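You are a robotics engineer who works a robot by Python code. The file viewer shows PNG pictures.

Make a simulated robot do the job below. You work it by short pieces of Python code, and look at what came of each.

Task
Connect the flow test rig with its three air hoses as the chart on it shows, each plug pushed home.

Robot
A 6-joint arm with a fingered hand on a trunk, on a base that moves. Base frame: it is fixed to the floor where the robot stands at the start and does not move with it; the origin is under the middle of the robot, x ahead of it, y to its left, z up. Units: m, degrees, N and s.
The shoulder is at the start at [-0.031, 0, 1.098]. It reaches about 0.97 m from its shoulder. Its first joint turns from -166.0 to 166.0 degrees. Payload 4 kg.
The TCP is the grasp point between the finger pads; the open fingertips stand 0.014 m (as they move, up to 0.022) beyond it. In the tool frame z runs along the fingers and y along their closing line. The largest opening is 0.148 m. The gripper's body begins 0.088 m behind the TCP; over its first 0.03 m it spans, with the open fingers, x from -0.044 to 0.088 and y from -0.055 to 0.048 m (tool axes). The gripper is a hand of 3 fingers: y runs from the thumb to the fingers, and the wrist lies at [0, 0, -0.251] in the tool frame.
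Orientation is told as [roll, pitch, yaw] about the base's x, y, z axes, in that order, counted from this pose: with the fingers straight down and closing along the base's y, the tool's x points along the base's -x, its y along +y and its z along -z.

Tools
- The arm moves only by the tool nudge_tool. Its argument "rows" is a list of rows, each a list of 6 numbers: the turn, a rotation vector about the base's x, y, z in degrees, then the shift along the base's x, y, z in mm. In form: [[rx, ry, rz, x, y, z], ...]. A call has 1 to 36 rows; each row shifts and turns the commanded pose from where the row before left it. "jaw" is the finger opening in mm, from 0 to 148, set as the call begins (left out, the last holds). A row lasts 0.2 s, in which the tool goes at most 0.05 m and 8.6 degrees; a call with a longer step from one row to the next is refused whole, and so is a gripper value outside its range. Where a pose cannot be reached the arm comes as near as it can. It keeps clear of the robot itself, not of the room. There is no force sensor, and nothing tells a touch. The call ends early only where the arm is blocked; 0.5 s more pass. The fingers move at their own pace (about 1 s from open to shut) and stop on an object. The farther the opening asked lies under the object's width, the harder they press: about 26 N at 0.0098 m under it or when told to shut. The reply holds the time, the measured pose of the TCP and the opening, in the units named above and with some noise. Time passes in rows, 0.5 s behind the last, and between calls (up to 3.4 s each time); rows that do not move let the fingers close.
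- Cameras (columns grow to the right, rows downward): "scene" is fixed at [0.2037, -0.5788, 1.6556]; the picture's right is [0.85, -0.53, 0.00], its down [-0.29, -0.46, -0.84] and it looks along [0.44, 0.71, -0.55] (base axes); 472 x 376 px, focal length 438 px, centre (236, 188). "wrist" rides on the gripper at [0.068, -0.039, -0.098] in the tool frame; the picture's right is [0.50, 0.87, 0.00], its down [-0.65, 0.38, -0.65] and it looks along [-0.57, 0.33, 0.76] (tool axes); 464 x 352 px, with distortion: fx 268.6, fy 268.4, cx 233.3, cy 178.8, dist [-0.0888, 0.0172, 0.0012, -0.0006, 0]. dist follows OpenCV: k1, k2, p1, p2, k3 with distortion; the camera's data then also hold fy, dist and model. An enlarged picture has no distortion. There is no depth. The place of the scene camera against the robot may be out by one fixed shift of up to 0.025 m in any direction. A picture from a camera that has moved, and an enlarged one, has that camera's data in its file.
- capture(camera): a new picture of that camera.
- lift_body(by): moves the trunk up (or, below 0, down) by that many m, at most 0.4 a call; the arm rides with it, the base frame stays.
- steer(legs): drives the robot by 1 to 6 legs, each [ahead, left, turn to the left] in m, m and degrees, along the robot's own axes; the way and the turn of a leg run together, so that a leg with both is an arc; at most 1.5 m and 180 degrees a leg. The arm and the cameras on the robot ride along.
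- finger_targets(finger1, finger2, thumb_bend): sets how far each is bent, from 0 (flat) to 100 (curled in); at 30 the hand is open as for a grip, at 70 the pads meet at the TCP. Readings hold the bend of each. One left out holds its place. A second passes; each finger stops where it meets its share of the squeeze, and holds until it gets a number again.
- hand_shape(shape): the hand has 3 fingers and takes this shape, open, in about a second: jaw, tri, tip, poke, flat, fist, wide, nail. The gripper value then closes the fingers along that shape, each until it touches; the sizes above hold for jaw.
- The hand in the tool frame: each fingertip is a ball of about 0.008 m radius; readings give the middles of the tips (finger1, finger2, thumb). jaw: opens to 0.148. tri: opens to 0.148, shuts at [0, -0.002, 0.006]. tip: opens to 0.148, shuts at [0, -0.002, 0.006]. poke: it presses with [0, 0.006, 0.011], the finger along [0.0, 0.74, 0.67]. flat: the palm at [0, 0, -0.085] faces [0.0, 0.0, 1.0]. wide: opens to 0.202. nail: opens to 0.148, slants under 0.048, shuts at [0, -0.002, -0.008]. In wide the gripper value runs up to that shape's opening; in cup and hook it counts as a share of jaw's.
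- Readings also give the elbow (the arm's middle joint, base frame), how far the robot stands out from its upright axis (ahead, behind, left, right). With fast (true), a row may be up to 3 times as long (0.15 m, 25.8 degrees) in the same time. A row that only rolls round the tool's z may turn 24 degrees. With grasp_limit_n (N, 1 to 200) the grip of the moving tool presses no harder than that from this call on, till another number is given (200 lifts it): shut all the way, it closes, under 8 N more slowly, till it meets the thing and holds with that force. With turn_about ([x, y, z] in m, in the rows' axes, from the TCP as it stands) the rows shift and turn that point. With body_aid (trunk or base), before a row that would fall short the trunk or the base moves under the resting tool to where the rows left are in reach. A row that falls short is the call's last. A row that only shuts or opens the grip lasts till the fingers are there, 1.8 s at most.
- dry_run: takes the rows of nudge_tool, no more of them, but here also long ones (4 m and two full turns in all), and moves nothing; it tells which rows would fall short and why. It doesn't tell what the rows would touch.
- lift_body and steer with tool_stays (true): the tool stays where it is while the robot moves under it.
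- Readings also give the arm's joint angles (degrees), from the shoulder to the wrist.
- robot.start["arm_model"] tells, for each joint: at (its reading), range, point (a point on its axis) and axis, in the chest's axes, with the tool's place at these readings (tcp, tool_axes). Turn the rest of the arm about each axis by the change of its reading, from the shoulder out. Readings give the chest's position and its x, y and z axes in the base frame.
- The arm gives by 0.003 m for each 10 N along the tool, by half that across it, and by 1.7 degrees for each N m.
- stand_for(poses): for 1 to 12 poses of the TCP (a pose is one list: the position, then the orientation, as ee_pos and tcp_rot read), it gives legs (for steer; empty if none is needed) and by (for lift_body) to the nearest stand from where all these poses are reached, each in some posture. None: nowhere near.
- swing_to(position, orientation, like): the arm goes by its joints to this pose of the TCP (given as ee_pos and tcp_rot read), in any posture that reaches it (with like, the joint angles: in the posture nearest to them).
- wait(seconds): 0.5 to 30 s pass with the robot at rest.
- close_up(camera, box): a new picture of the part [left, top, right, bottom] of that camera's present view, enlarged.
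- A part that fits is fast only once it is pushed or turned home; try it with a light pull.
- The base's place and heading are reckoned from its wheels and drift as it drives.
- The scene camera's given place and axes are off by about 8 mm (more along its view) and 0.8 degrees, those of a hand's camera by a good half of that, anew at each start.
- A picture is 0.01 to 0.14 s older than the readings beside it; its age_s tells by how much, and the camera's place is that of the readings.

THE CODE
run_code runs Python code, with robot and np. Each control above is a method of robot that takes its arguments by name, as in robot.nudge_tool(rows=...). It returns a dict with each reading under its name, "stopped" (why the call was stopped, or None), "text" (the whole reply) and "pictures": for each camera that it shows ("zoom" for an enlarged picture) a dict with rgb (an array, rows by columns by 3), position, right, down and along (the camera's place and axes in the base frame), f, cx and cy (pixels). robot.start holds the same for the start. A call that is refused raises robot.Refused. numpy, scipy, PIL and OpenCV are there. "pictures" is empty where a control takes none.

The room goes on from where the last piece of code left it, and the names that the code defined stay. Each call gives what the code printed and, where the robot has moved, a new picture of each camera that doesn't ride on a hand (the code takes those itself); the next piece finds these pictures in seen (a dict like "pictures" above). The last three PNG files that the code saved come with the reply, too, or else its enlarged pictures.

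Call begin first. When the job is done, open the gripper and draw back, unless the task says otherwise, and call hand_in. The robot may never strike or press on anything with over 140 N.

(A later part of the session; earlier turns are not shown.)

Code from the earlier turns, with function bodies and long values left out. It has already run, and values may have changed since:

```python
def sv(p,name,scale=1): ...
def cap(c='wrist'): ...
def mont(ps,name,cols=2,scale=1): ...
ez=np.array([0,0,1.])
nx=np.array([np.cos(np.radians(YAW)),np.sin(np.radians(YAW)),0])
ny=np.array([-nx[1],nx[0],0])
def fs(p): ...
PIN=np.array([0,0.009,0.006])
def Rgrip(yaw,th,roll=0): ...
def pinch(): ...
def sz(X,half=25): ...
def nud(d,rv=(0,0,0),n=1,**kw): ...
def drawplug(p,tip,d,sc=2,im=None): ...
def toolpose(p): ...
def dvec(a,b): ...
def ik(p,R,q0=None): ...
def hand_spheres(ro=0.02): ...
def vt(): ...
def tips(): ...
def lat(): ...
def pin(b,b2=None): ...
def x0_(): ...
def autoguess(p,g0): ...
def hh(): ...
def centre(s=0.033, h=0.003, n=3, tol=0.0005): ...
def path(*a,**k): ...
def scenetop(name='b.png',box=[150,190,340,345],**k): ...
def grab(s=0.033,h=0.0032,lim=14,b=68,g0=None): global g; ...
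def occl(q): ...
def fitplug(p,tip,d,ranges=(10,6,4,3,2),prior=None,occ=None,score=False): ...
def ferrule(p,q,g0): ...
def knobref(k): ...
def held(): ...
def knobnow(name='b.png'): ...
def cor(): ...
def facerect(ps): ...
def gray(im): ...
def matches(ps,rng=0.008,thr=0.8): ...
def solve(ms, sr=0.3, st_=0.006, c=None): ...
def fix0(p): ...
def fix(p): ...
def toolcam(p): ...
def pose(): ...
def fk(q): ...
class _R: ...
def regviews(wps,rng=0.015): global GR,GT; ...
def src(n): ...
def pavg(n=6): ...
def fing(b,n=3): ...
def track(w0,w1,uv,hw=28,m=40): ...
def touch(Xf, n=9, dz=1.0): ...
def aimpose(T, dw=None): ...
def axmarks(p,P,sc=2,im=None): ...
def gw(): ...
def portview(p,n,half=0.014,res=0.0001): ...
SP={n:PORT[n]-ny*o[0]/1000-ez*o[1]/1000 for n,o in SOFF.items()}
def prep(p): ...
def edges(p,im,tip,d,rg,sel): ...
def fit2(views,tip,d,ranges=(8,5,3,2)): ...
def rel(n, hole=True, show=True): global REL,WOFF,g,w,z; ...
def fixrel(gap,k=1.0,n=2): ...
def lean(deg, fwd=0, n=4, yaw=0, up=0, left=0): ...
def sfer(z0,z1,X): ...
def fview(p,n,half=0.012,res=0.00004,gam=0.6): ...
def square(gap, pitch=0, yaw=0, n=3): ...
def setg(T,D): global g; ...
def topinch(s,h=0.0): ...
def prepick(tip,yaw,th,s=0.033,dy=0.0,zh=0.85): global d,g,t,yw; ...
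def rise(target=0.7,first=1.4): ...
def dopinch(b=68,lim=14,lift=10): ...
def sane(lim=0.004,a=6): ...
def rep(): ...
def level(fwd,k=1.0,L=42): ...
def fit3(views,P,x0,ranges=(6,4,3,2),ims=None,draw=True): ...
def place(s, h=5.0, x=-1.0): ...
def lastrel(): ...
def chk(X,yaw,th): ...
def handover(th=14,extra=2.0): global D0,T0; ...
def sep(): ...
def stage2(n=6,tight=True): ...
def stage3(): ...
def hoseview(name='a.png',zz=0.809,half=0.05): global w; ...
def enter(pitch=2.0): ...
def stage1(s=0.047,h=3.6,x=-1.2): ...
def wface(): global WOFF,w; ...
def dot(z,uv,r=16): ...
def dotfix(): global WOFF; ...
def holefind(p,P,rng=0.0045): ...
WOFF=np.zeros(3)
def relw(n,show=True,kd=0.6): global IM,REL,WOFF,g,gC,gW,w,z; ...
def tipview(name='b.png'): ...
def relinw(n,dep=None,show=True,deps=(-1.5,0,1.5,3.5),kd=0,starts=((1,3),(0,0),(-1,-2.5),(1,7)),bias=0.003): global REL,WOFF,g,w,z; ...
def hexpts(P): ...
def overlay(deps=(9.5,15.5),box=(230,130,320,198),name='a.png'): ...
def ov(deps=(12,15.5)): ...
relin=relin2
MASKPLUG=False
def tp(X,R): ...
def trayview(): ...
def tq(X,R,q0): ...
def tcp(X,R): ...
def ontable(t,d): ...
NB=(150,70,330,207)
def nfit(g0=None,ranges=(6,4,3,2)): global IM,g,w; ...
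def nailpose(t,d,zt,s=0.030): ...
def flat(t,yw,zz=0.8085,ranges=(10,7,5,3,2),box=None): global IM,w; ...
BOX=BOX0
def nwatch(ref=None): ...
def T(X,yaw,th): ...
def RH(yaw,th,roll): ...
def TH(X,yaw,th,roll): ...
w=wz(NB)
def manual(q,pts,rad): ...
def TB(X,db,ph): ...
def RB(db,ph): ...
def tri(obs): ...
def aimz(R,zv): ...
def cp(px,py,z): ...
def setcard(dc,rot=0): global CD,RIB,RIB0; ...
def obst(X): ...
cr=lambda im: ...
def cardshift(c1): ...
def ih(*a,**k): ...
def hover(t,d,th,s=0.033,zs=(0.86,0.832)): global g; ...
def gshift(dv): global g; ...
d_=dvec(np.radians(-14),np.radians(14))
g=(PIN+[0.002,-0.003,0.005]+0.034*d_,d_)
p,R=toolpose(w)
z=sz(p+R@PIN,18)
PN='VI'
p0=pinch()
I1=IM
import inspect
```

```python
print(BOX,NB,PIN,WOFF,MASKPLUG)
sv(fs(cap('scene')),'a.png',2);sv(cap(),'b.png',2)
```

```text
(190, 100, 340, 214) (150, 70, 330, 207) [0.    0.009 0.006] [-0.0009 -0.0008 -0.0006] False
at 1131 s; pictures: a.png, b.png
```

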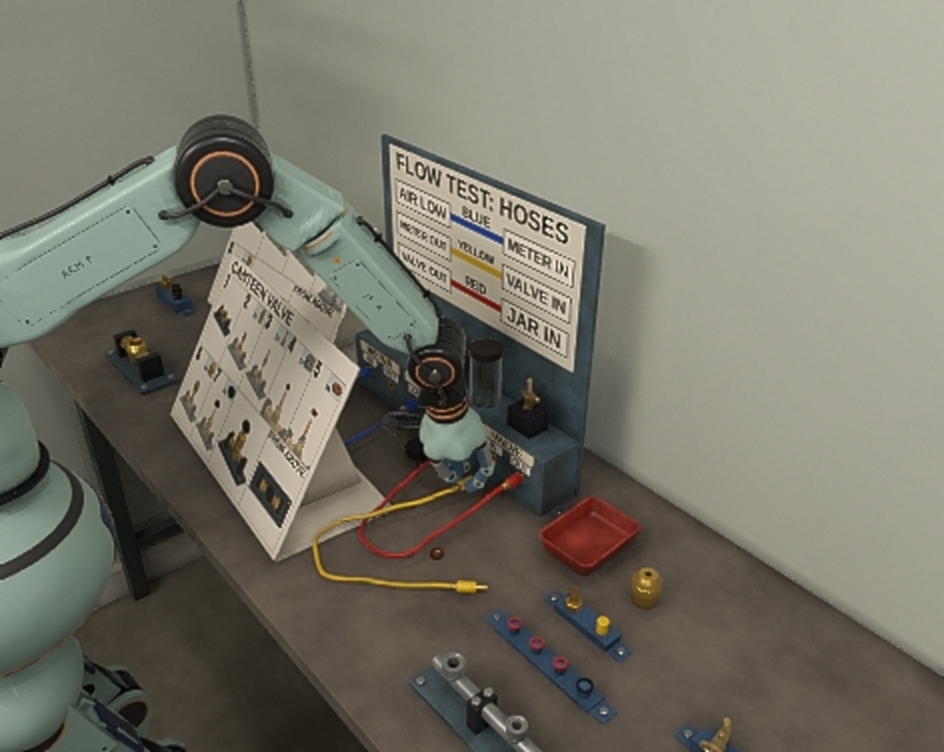

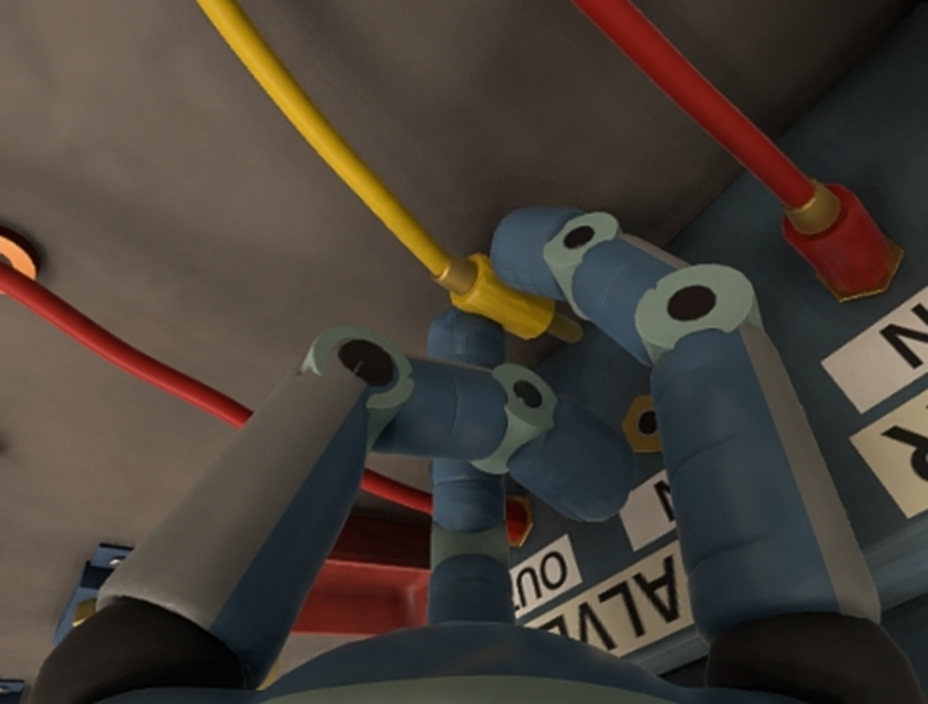

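```python
X,R,a=aimpose(SP[PN]-0.012*nx,nx+0.035*ez);print(X,a)
path([(X,R)],step=0.005,astep=2)
rel(PN)
```

```text
[0.7571 0.285  0.8514] [16.3398 14.3823]
rows 5 q end [ 29.  49.  90.  25.  26. -56.]  {'rigbox': (18, 'finger'), 'shelf': (36, 'finger'), 'table': (36, 'tip')}
pinch [0.7577 0.2862 0.851 ] yaw 16.4 j [28.6, 49.6, 0.0, 89.6, 24.2, 26.5, -55.2] t 1132.6
tip [-1.6 35.9 16.9] yaw -7.6 th 12.1 from tip 28.5 axis-pin [ 2.1 -0.8  4.9] score 37
hole score 2.02 WOFF [-0.5  0.2 -0.7]
REL gap 10.2 left 0.7 up -3.3 yaw 0.9 pitch 2.8 score 57 h 4.4 s 33.2 L r16.6 l2.9 z9.5 | R r10.1 l0.3 z5.0 | sep 24.8
at 1133 s; pictures: scene, a.png, b.png
```

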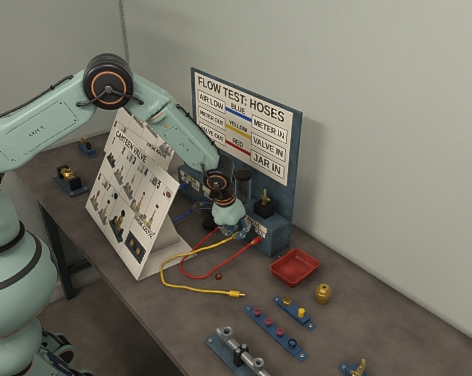

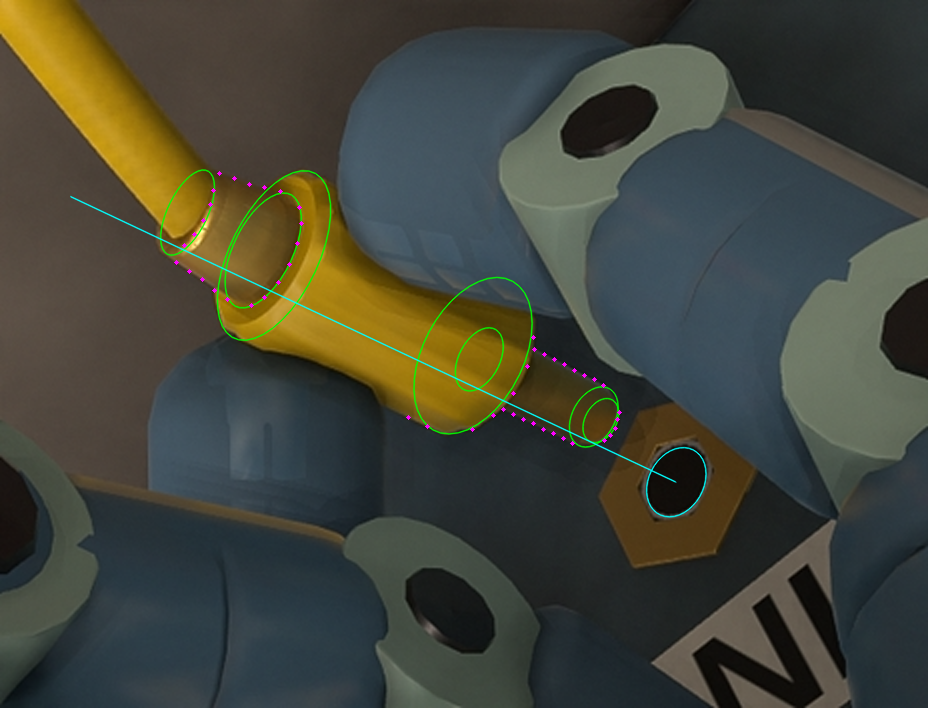

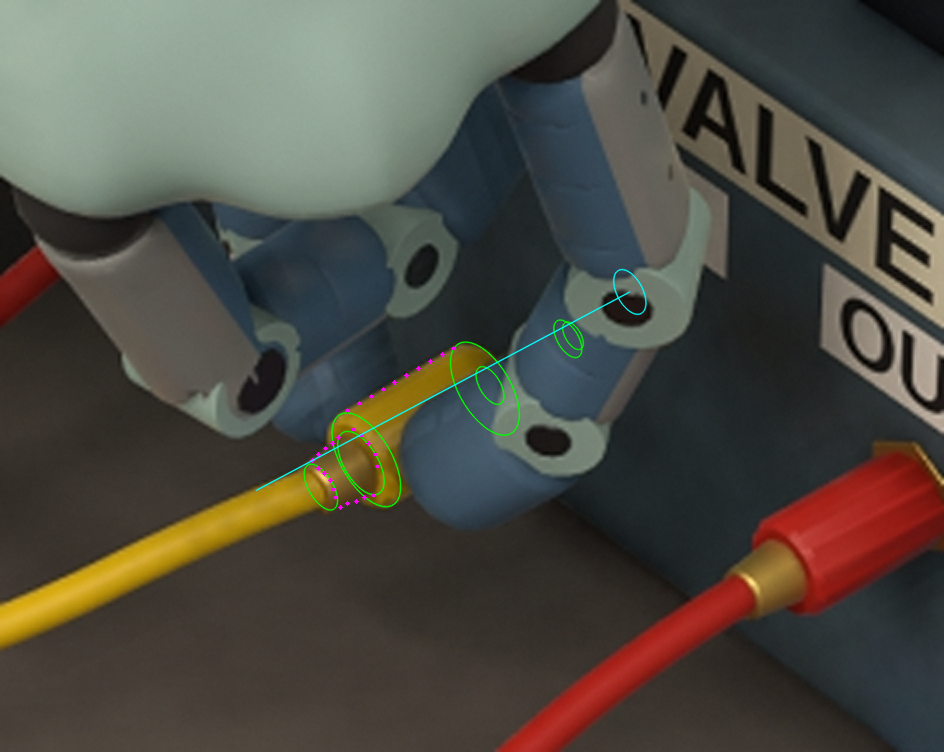

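```python
sane()
square(0.0055,pitch=2,n=3);rel(PN);sane()
```

```text
tip [-1.4 35.8 16.6] yaw -7.6 th 12.1 from tip 28.4 axis-pin [ 2.3 -0.7  4.6] score 37
hole score 1.65 WOFF [-0.7 -0.  -0.8]
REL gap 6.0 left 0.7 up -0.1 yaw 0.2 pitch 2.3 score 52 h 4.7 s 33.4 L r16.6 l2.9 z9.5 | R r10.1 l0.3 z5.0 | sep 24.8
at 1134 s; pictures: scene, a.png, b.png
```

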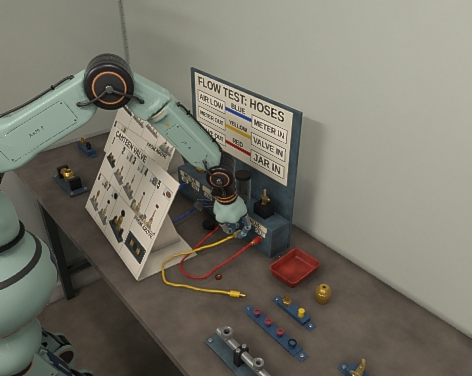

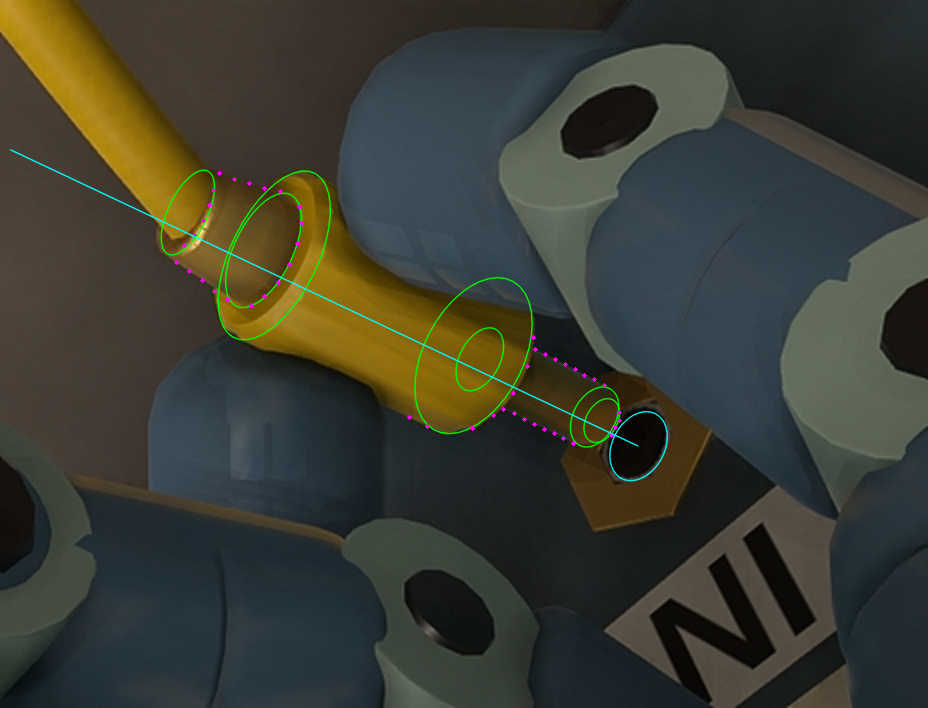

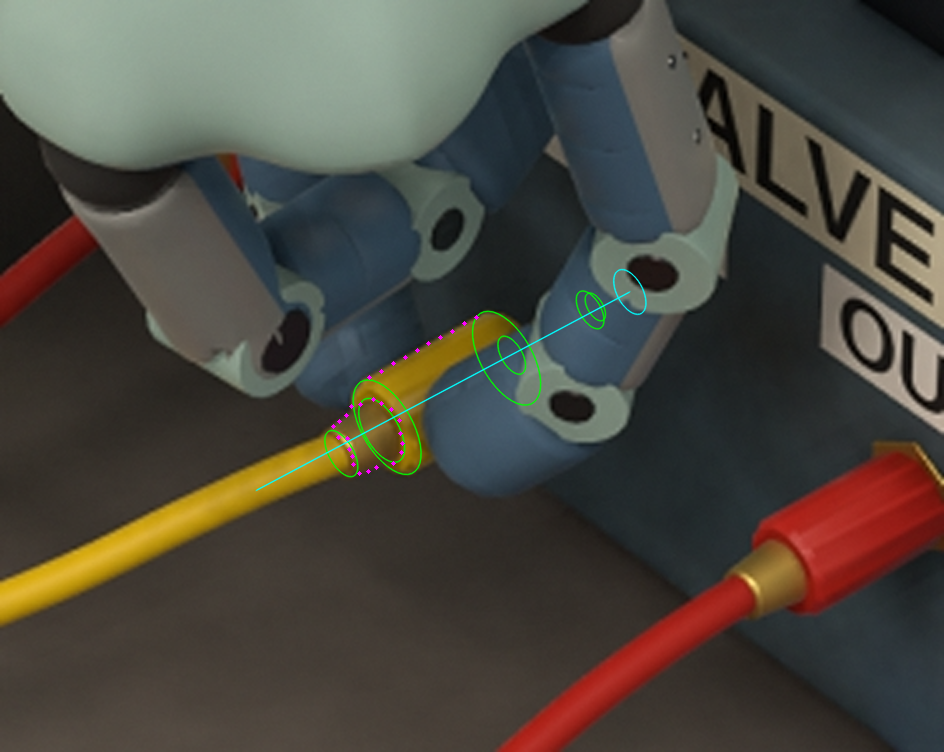

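```python
gk=g
square(0.0015,pitch=2,n=2);rel(PN);sane(0.0015);im=tipview('c.png')
```

```text
tip [-1.4 35.6 16.5] yaw -7.8 th 12.3 from tip 28.2 axis-pin [ 2.4 -0.7  4.5] score 38
hole score 1.56 WOFF [-0.2 -0.5 -0.1]
REL gap 1.3 left -0.5 up -0.7 yaw 0.2 pitch 2.0 score 55 h 4.5 s 33.2 L r16.6 l2.9 z9.5 | R r10.1 l0.3 z5.0 | sep 24.8
at 1134 s; pictures: scene, a.png, b.png, c.png
```

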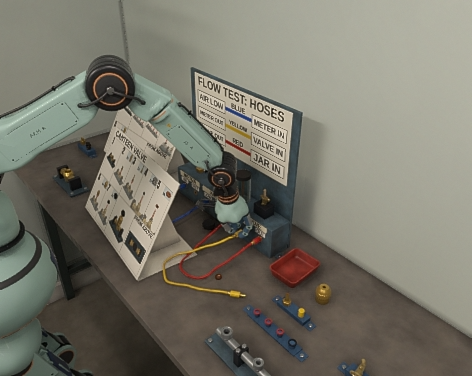

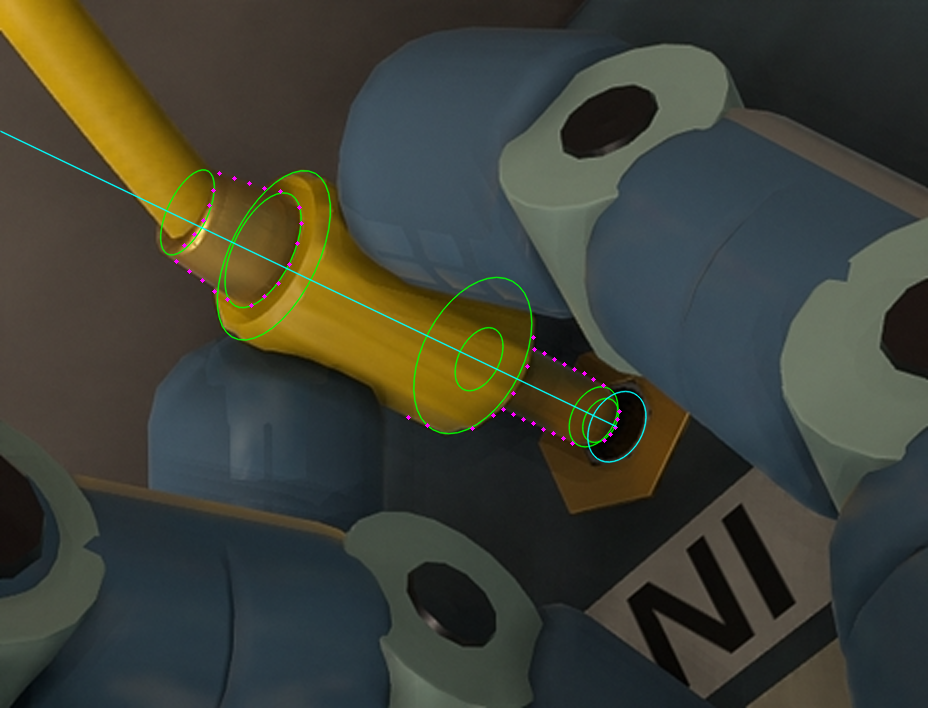

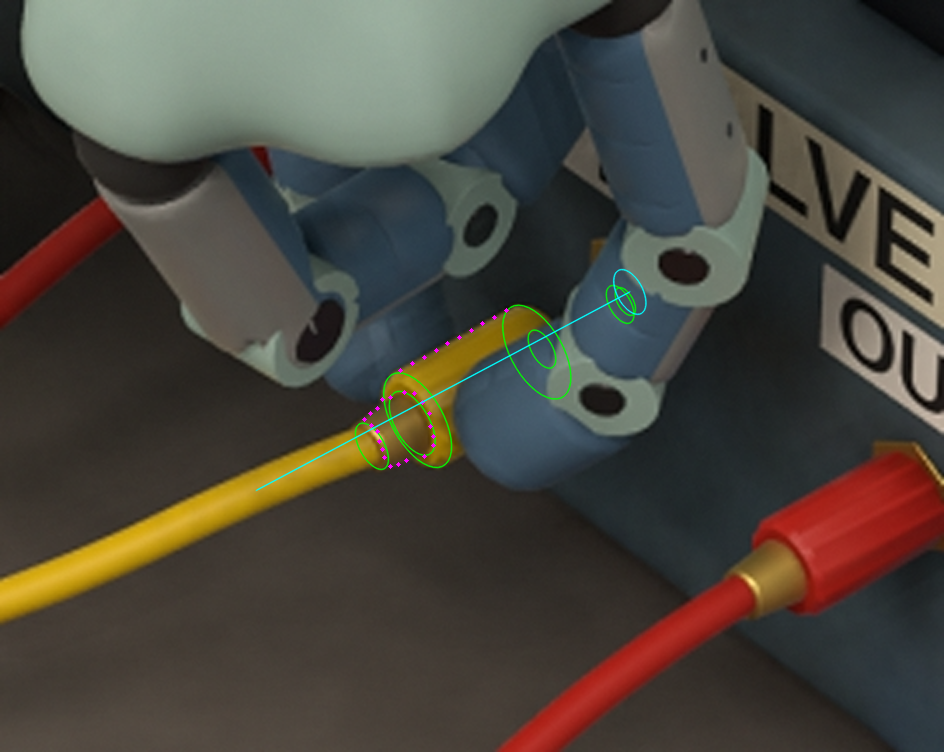

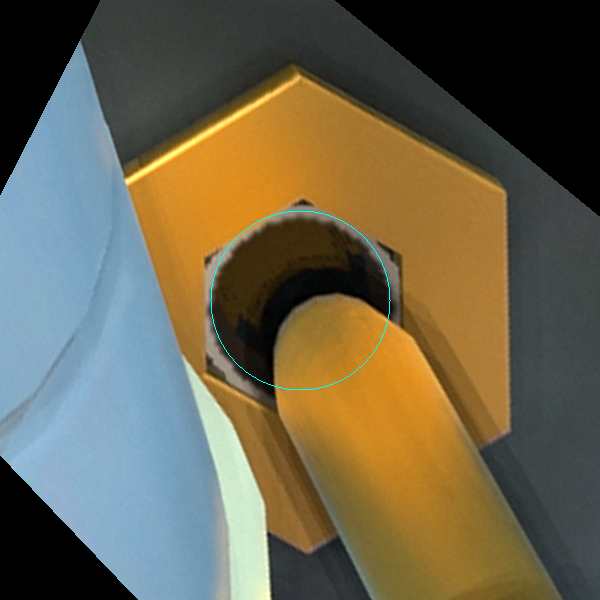

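```python
fixrel(-0.0065,n=3);relin(PN,4.0,deps=(-1,0.5,2));lastrel()
```

```text
IN depth 4.1 yaw -0.1 pitch 0.2 (hex 1.72, score 47) x -2.1 h 4.3 s 33.4 L r16.6 l4.1 z8.7 | R r9.2 l-1.2 z4.2 | sep 25.4 face 24.3
      off left 0.4 up 0.1 ferrule off [ 0.4 -0. ]
at 1135 s; pictures: scene, a.png, b.png
```

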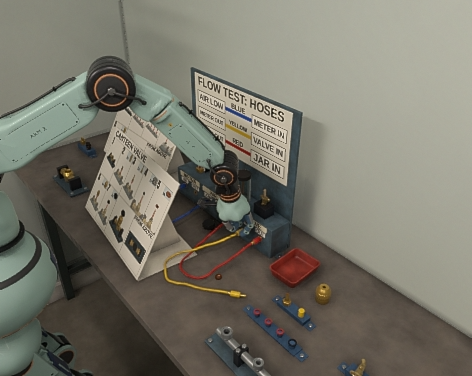

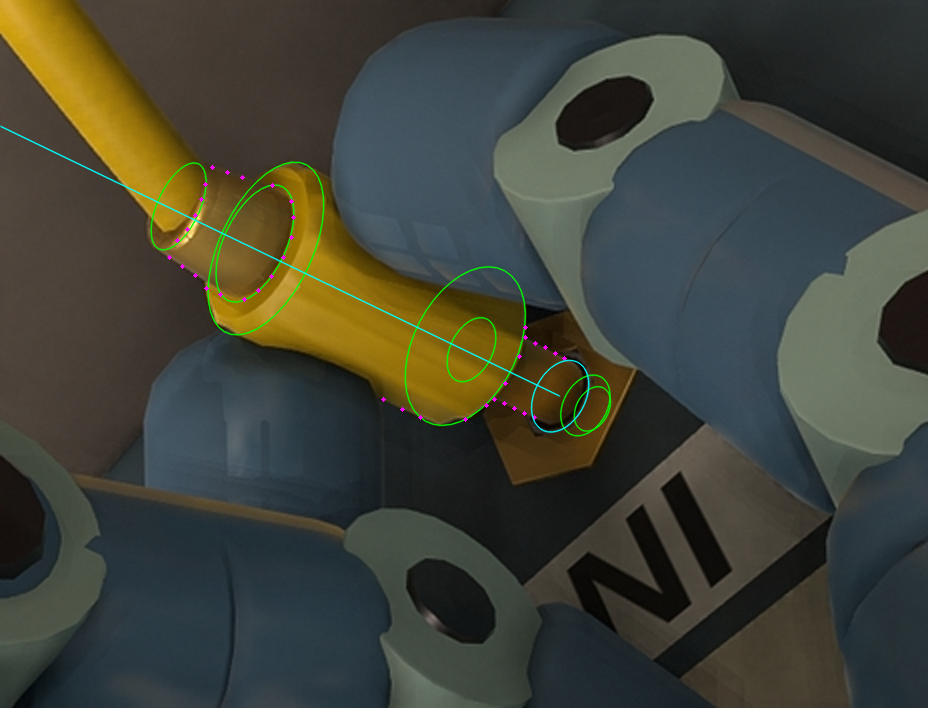

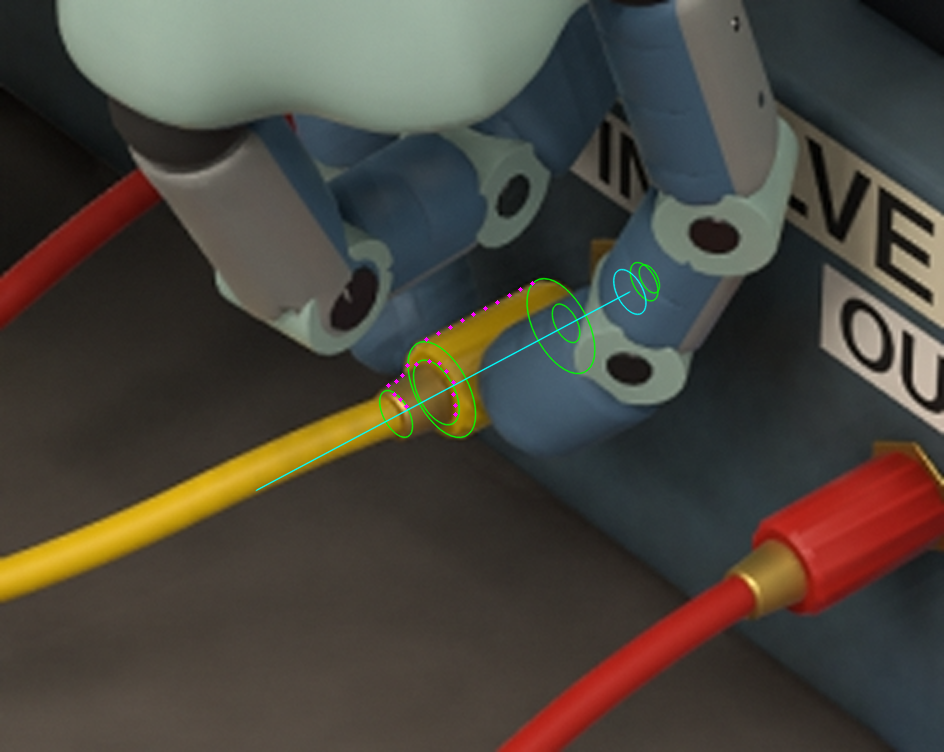

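```python
handover(th=13,extra=1.5)
```

```text
pin 62 62 [62.0, 62.0, 100.0] L r23.0 l0.7 z7.1 | R r21.6 l0.1 z6.3 | sep 38.9 1137.6
rows 3 q end [ 27.  49.  90.  19.  25. -42.]  {'rigbox': (21, 'thumb'), 'shelf': (39, 'thumb')}
pinch [0.7554 0.2866 0.8491] yaw 8.3 j [27.5, 49.3, 0.0, 89.9, 18.6, 25.6, -41.1] t 1139.4
tip [ 1.6 54.9 17.3] yaw 1.6 th 7.1 from tip 47.0 axis-pin [ 0.3 -0.7  5.5] score 41
hole score 2.17 WOFF [-0.3  1.  -0.9]
REL gap -4.5 left 0.4 up 0.3 yaw -0.3 pitch 3.8 score 52 h 3.9 s 43.8 L r21.8 l-0.1 z6.2 | R r22.7 l-0.2 z6.2 | sep 38.6
at 1139 s; pictures: scene, a.png, b.png
```

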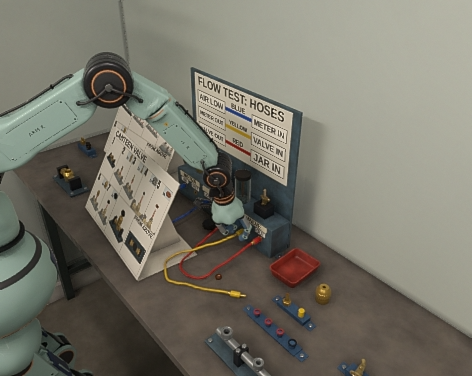

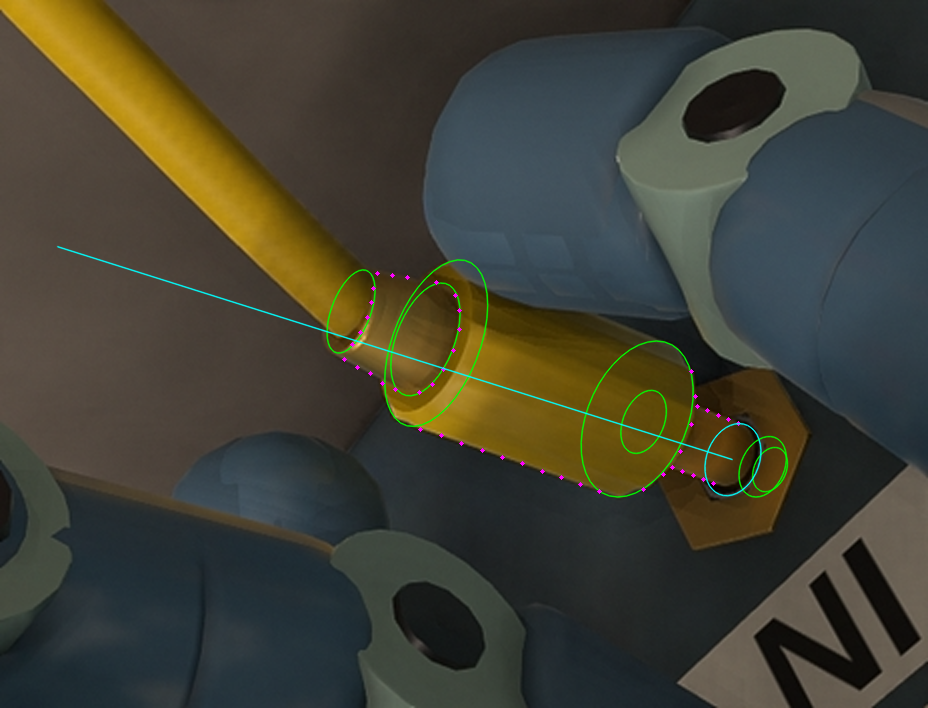

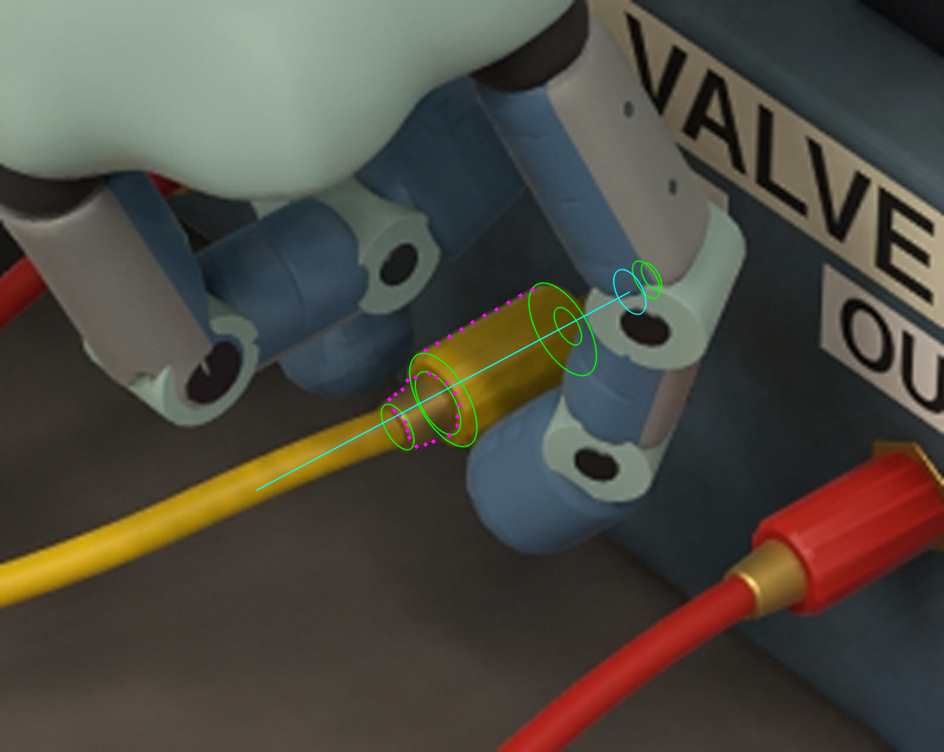

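```python
stage1(0.0465)
```

```text
move [-0.9  2.6 -0.2]
pin 66 66 [66.0, 66.0, 100.0] L r16.3 l-0.2 z5.7 | R r16.1 l-0.3 z5.5 | sep 28.1 1141.2
pin 68.3 68.3 [67.0, 68.0, 100.0] L r12.1 l0.1 z6.5 | R r10.1 l0.1 z5.6 | sep 19.2 1142.9
IN depth 4.0 yaw -0.9 pitch 3.1 (hex 1.16, score 21) x -1.7 h 2.9 s 49.8 L r12.1 l0.1 z6.5 | R r10.1 l0.1 z5.6 | sep 19.2 face 42.5
      off left 0.5 up 0.1 ferrule off [ 1.2 -2.2]
IN depth 4.6 yaw 2.0 pitch 3.3 (hex 0.95, score 35) x -1.2 h 4.4 s 50.0 L r9.7 l-0.4 z6.2 | R r12.7 l-1.6 z5.0 | sep 20.0 face 41.7
      off left 0.3 up 0.1 ferrule off [-1.2 -2.3]
IN depth 4.8 yaw 2.1 pitch 1.6 (hex 0.83, score 31) x 0.0 h 3.6 s 49.4 L r7.5 l1.1 z5.9 | R r12.9 l-3.9 z5.0 | sep 20.1 face 38.6
      off left 0.2 up 0.3 ferrule off [-1.4 -0.9]
IN depth 5.8 yaw 1.9 pitch 2.1 (hex 0.89, score 33) x 0.0 h 3.2 s 48.4 L r7.1 l1.8 z4.9 | R r11.9 l-4.6 z5.6 | sep 19.6 face 35.6
      off left 0.2 up 0.1 ferrule off [-1.2 -1.4]
IN depth 8.3 yaw 0.1 pitch 0.9 (hex 0.90, score 31) x 0.3 h 2.6 s 47.9 L r7.1 l1.8 z4.9 | R r11.9 l-4.6 z5.6 | sep 19.6 face 32.6
      off left 0.3 up 0.2 ferrule off [ 0.2 -0.5]
IN depth 9.5 yaw 0.9 pitch 1.2 (hex 0.86, score 31) x -0.0 h 3.1 s 47.9 L r7.1 l1.8 z4.9 | R r11.9 l-4.6 z5.6 | sep 19.6 face 31.4
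      off left 0.3 up 0.2 ferrule off [-0.3 -0.7]
at 1147 s; pictures: scene, a.png, b.png
```

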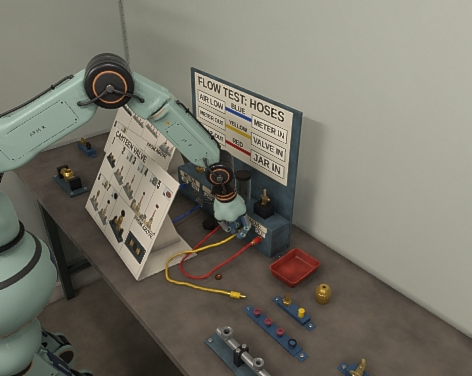

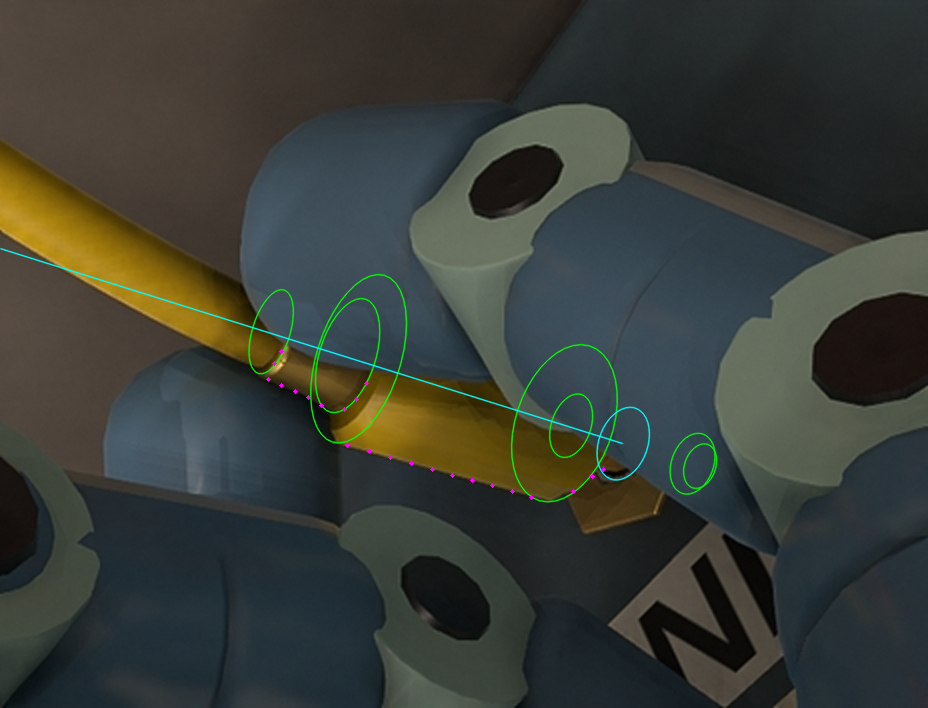

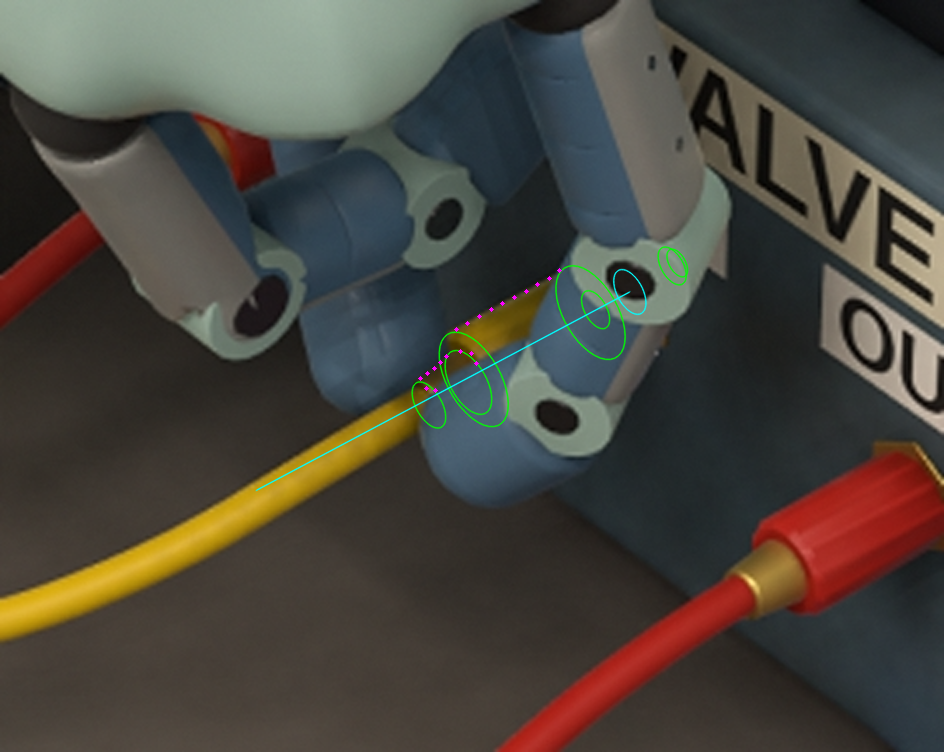

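```python
pin(70);im,fc=wface()
for k in range(3):
    nud(1.7*nx);im,fc=wface();relin(PN,deps=(0,1.5,3.2,5));lastrel()
    if -REL['gap']>0.0148 or sep()>23.5 or abs(REL['pitch'])>6:break
```

```text
pin 70 70 [68.0, 70.0, 100.0] L r11.8 l4.2 z6.4 | R r7.1 l-1.3 z7.2 | sep 19.1 1147.6
face 31.7 left 0.4 up 4.1 hex 0.96 L r11.8 l4.2 z6.4 | R r7.1 l-1.3 z7.2 | sep 19.1
face 32.0 left 1.5 up 4.6 hex 0.95 L r11.2 l4.3 z5.3 | R r7.1 l-1.3 z7.2 | sep 18.7
IN depth 9.8 yaw -3.3 pitch 1.8 (hex 0.97, score 21) x -1.6 h 4.4 s 48.4 L r11.2 l4.3 z5.3 | R r7.1 l-1.3 z7.2 | sep 18.7 face 32.0
      off left 0.2 up -0.2 ferrule off [ 2.6 -1.5]
face 29.4 left 3.9 up 3.5 hex 0.79 L r4.9 l1.2 z3.3 | R r13.2 l-4.1 z5.8 | sep 18.5
IN depth 11.1 yaw 2.0 pitch 2.3 (hex 0.78, score 25) x -0.7 h 4.8 s 47.2 L r4.9 l1.2 z3.3 | R r13.2 l-4.1 z5.8 | sep 18.5 face 29.4
      off left 0.2 up 0.2 ferrule off [-1.2 -1.4]
face 29.4 left 3.9 up 3.4 hex 0.85 L r5.7 l0.7 z3.7 | R r12.8 l-3.7 z6.1 | sep 18.4
IN depth 14.2 yaw 0.7 pitch 2.7 (hex 0.84, score 22) x -0.2 h 4.8 s 49.8 L r5.7 l0.7 z3.7 | R r12.8 l-3.7 z6.1 | sep 18.4 face 29.4
      off left 0.3 up 0.2 ferrule off [-0.1 -1.6]
at 1149 s; pictures: scene, a.png, b.png
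```

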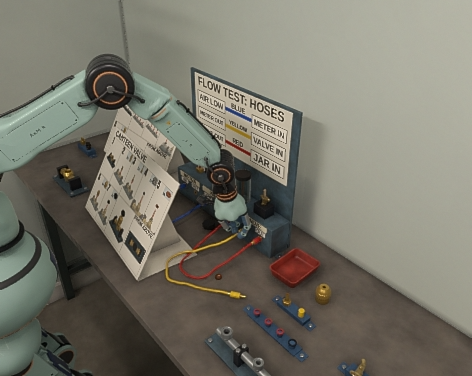

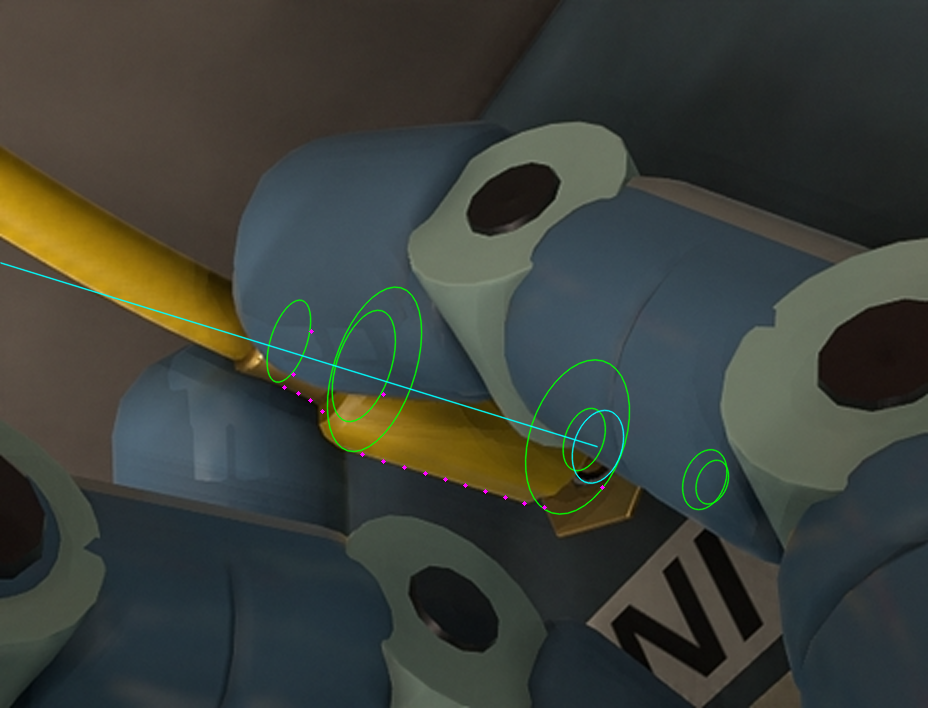

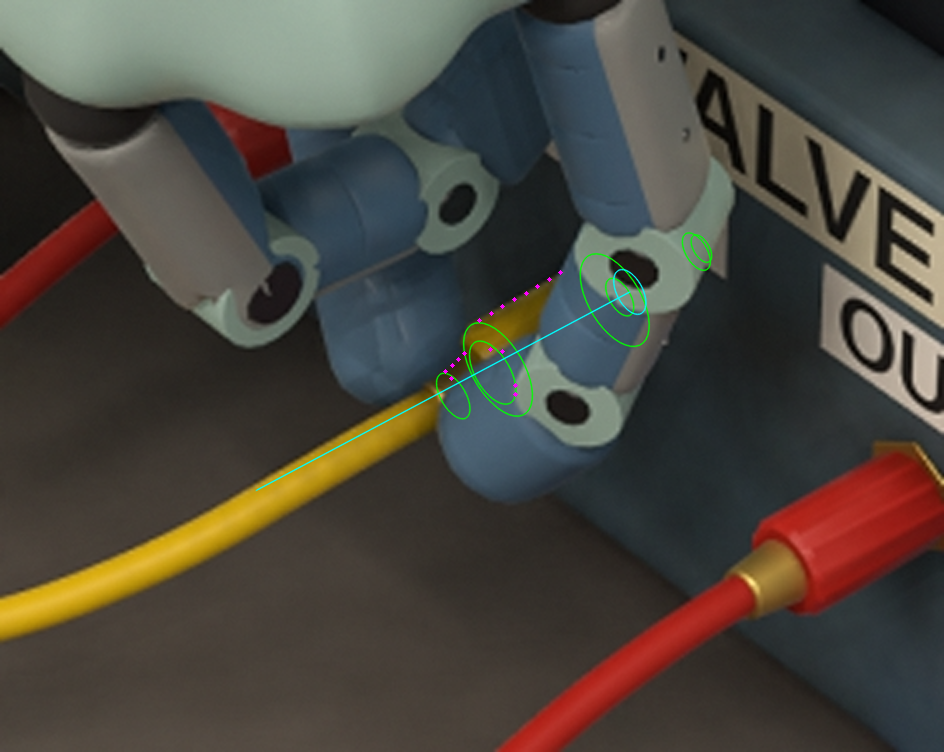

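```python
REL['gap']=-0.011
ims=[]
nud(1.6*nx-1.0*ny+0.8*ez);im,fc=wface();ims.append(ov((11,15.5)))
nud(1.6*nx);im,fc=wface();ims.append(ov((11,15.5)))
mont(ims,'a.png',cols=2,scale=0.75);sv({'rgb':im},'b.png')
```

```text
face 26.2 left 2.7 up 5.0 hex 0.82 L r7.4 l4.2 z4.5 | R r11.2 l-5.2 z6.9 | sep 21.0
face 26.0 left 1.1 up 5.2 hex 0.84 L r9.5 l5.6 z5.9 | R r6.7 l-4.2 z6.0 | sep 18.9
at 1151 s; pictures: scene, t.png, a.png, b.png
```

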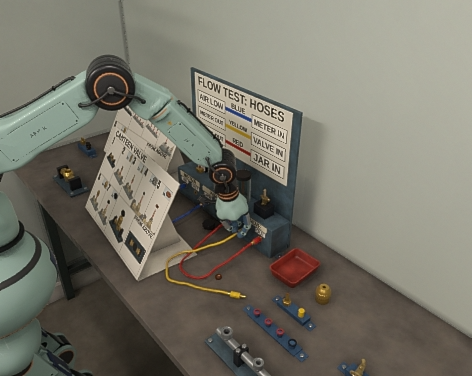

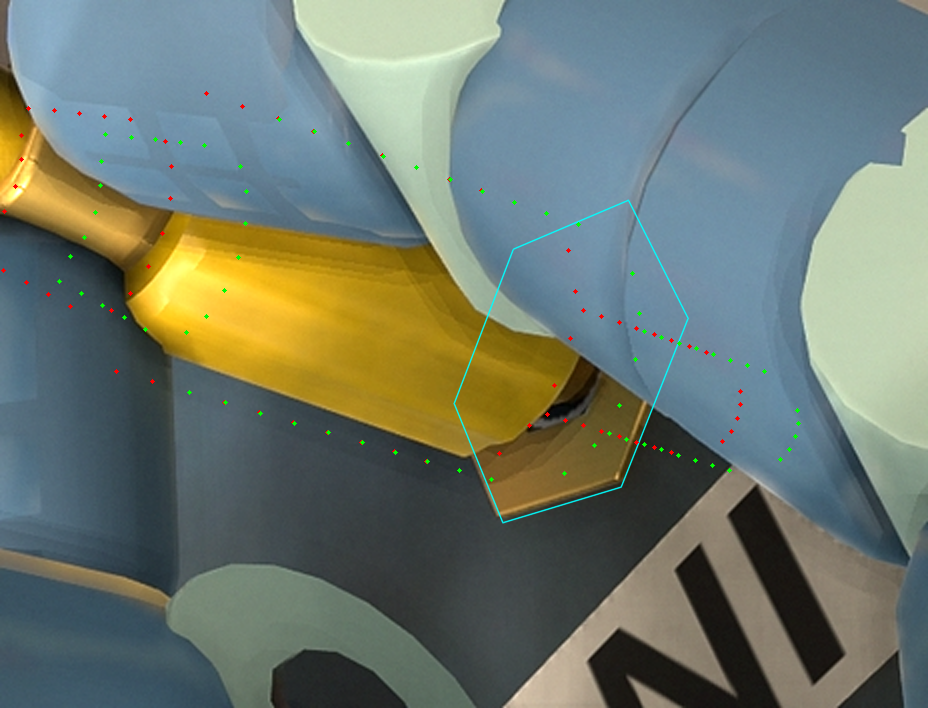

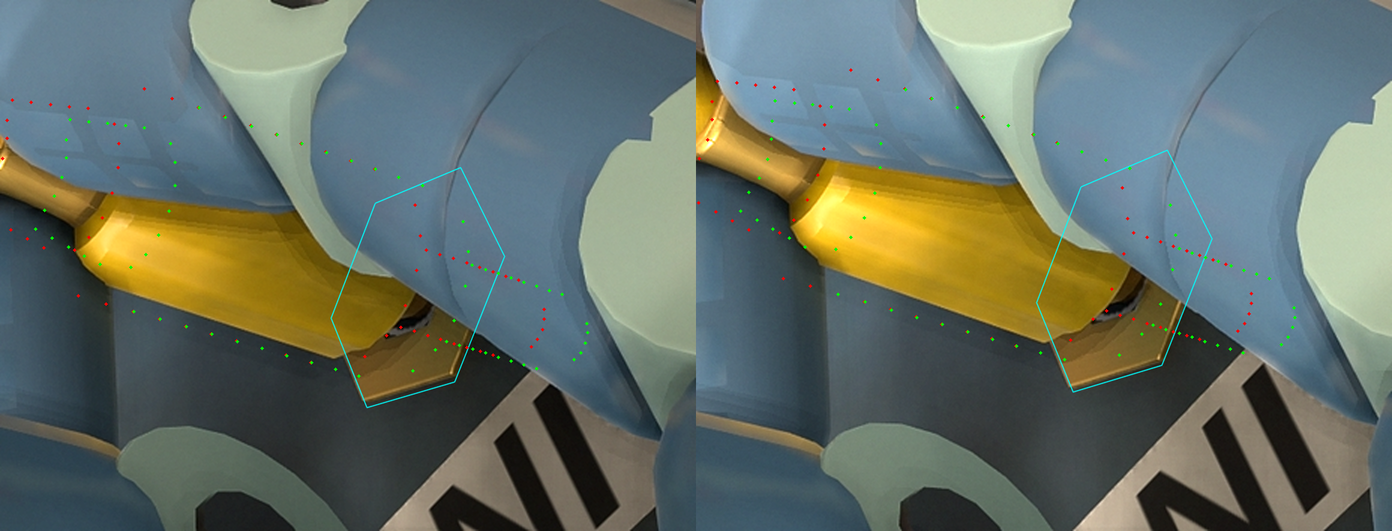

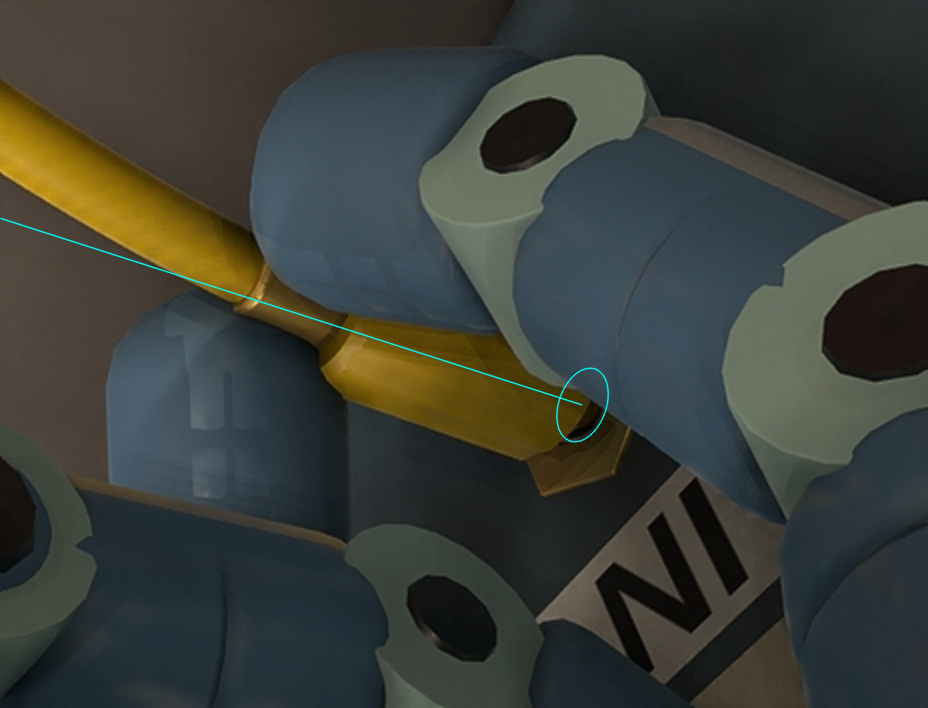

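```python
relin(PN,11.5,deps=(0,),show=False);lastrel()
nud(1.6*nx+0.4*ny);im,fc=wface();ov((11.5,15.5));relin(PN,11.5,deps=(0,2,4));lastrel()
```

```text
IN depth 11.5 yaw -1.8 pitch 3.1 (hex 0.83, score 25) x -1.3 h 4.8 s 46.3 L r9.5 l5.6 z5.9 | R r6.7 l-4.2 z6.0 | sep 18.9 face 26.0
      off left 0.4 up 0.5 ferrule off [ 1.6 -1.6]
face 24.2 left 3.3 up 4.0 hex 0.79 L r7.0 l0.8 z5.2 | R r11.8 l-4.8 z6.4 | sep 19.2
IN depth 14.6 yaw 1.3 pitch 2.4 (hex 0.78, score 23) x -0.9 h 4.0 s 45.4 L r7.0 l0.8 z5.2 | R r11.8 l-4.8 z6.4 | sep 19.2 face 24.2
      off left 0.2 up 0.2 ferrule off [-0.7 -1.4]
at 1152 s; pictures: scene, t.png, a.png, b.png
```

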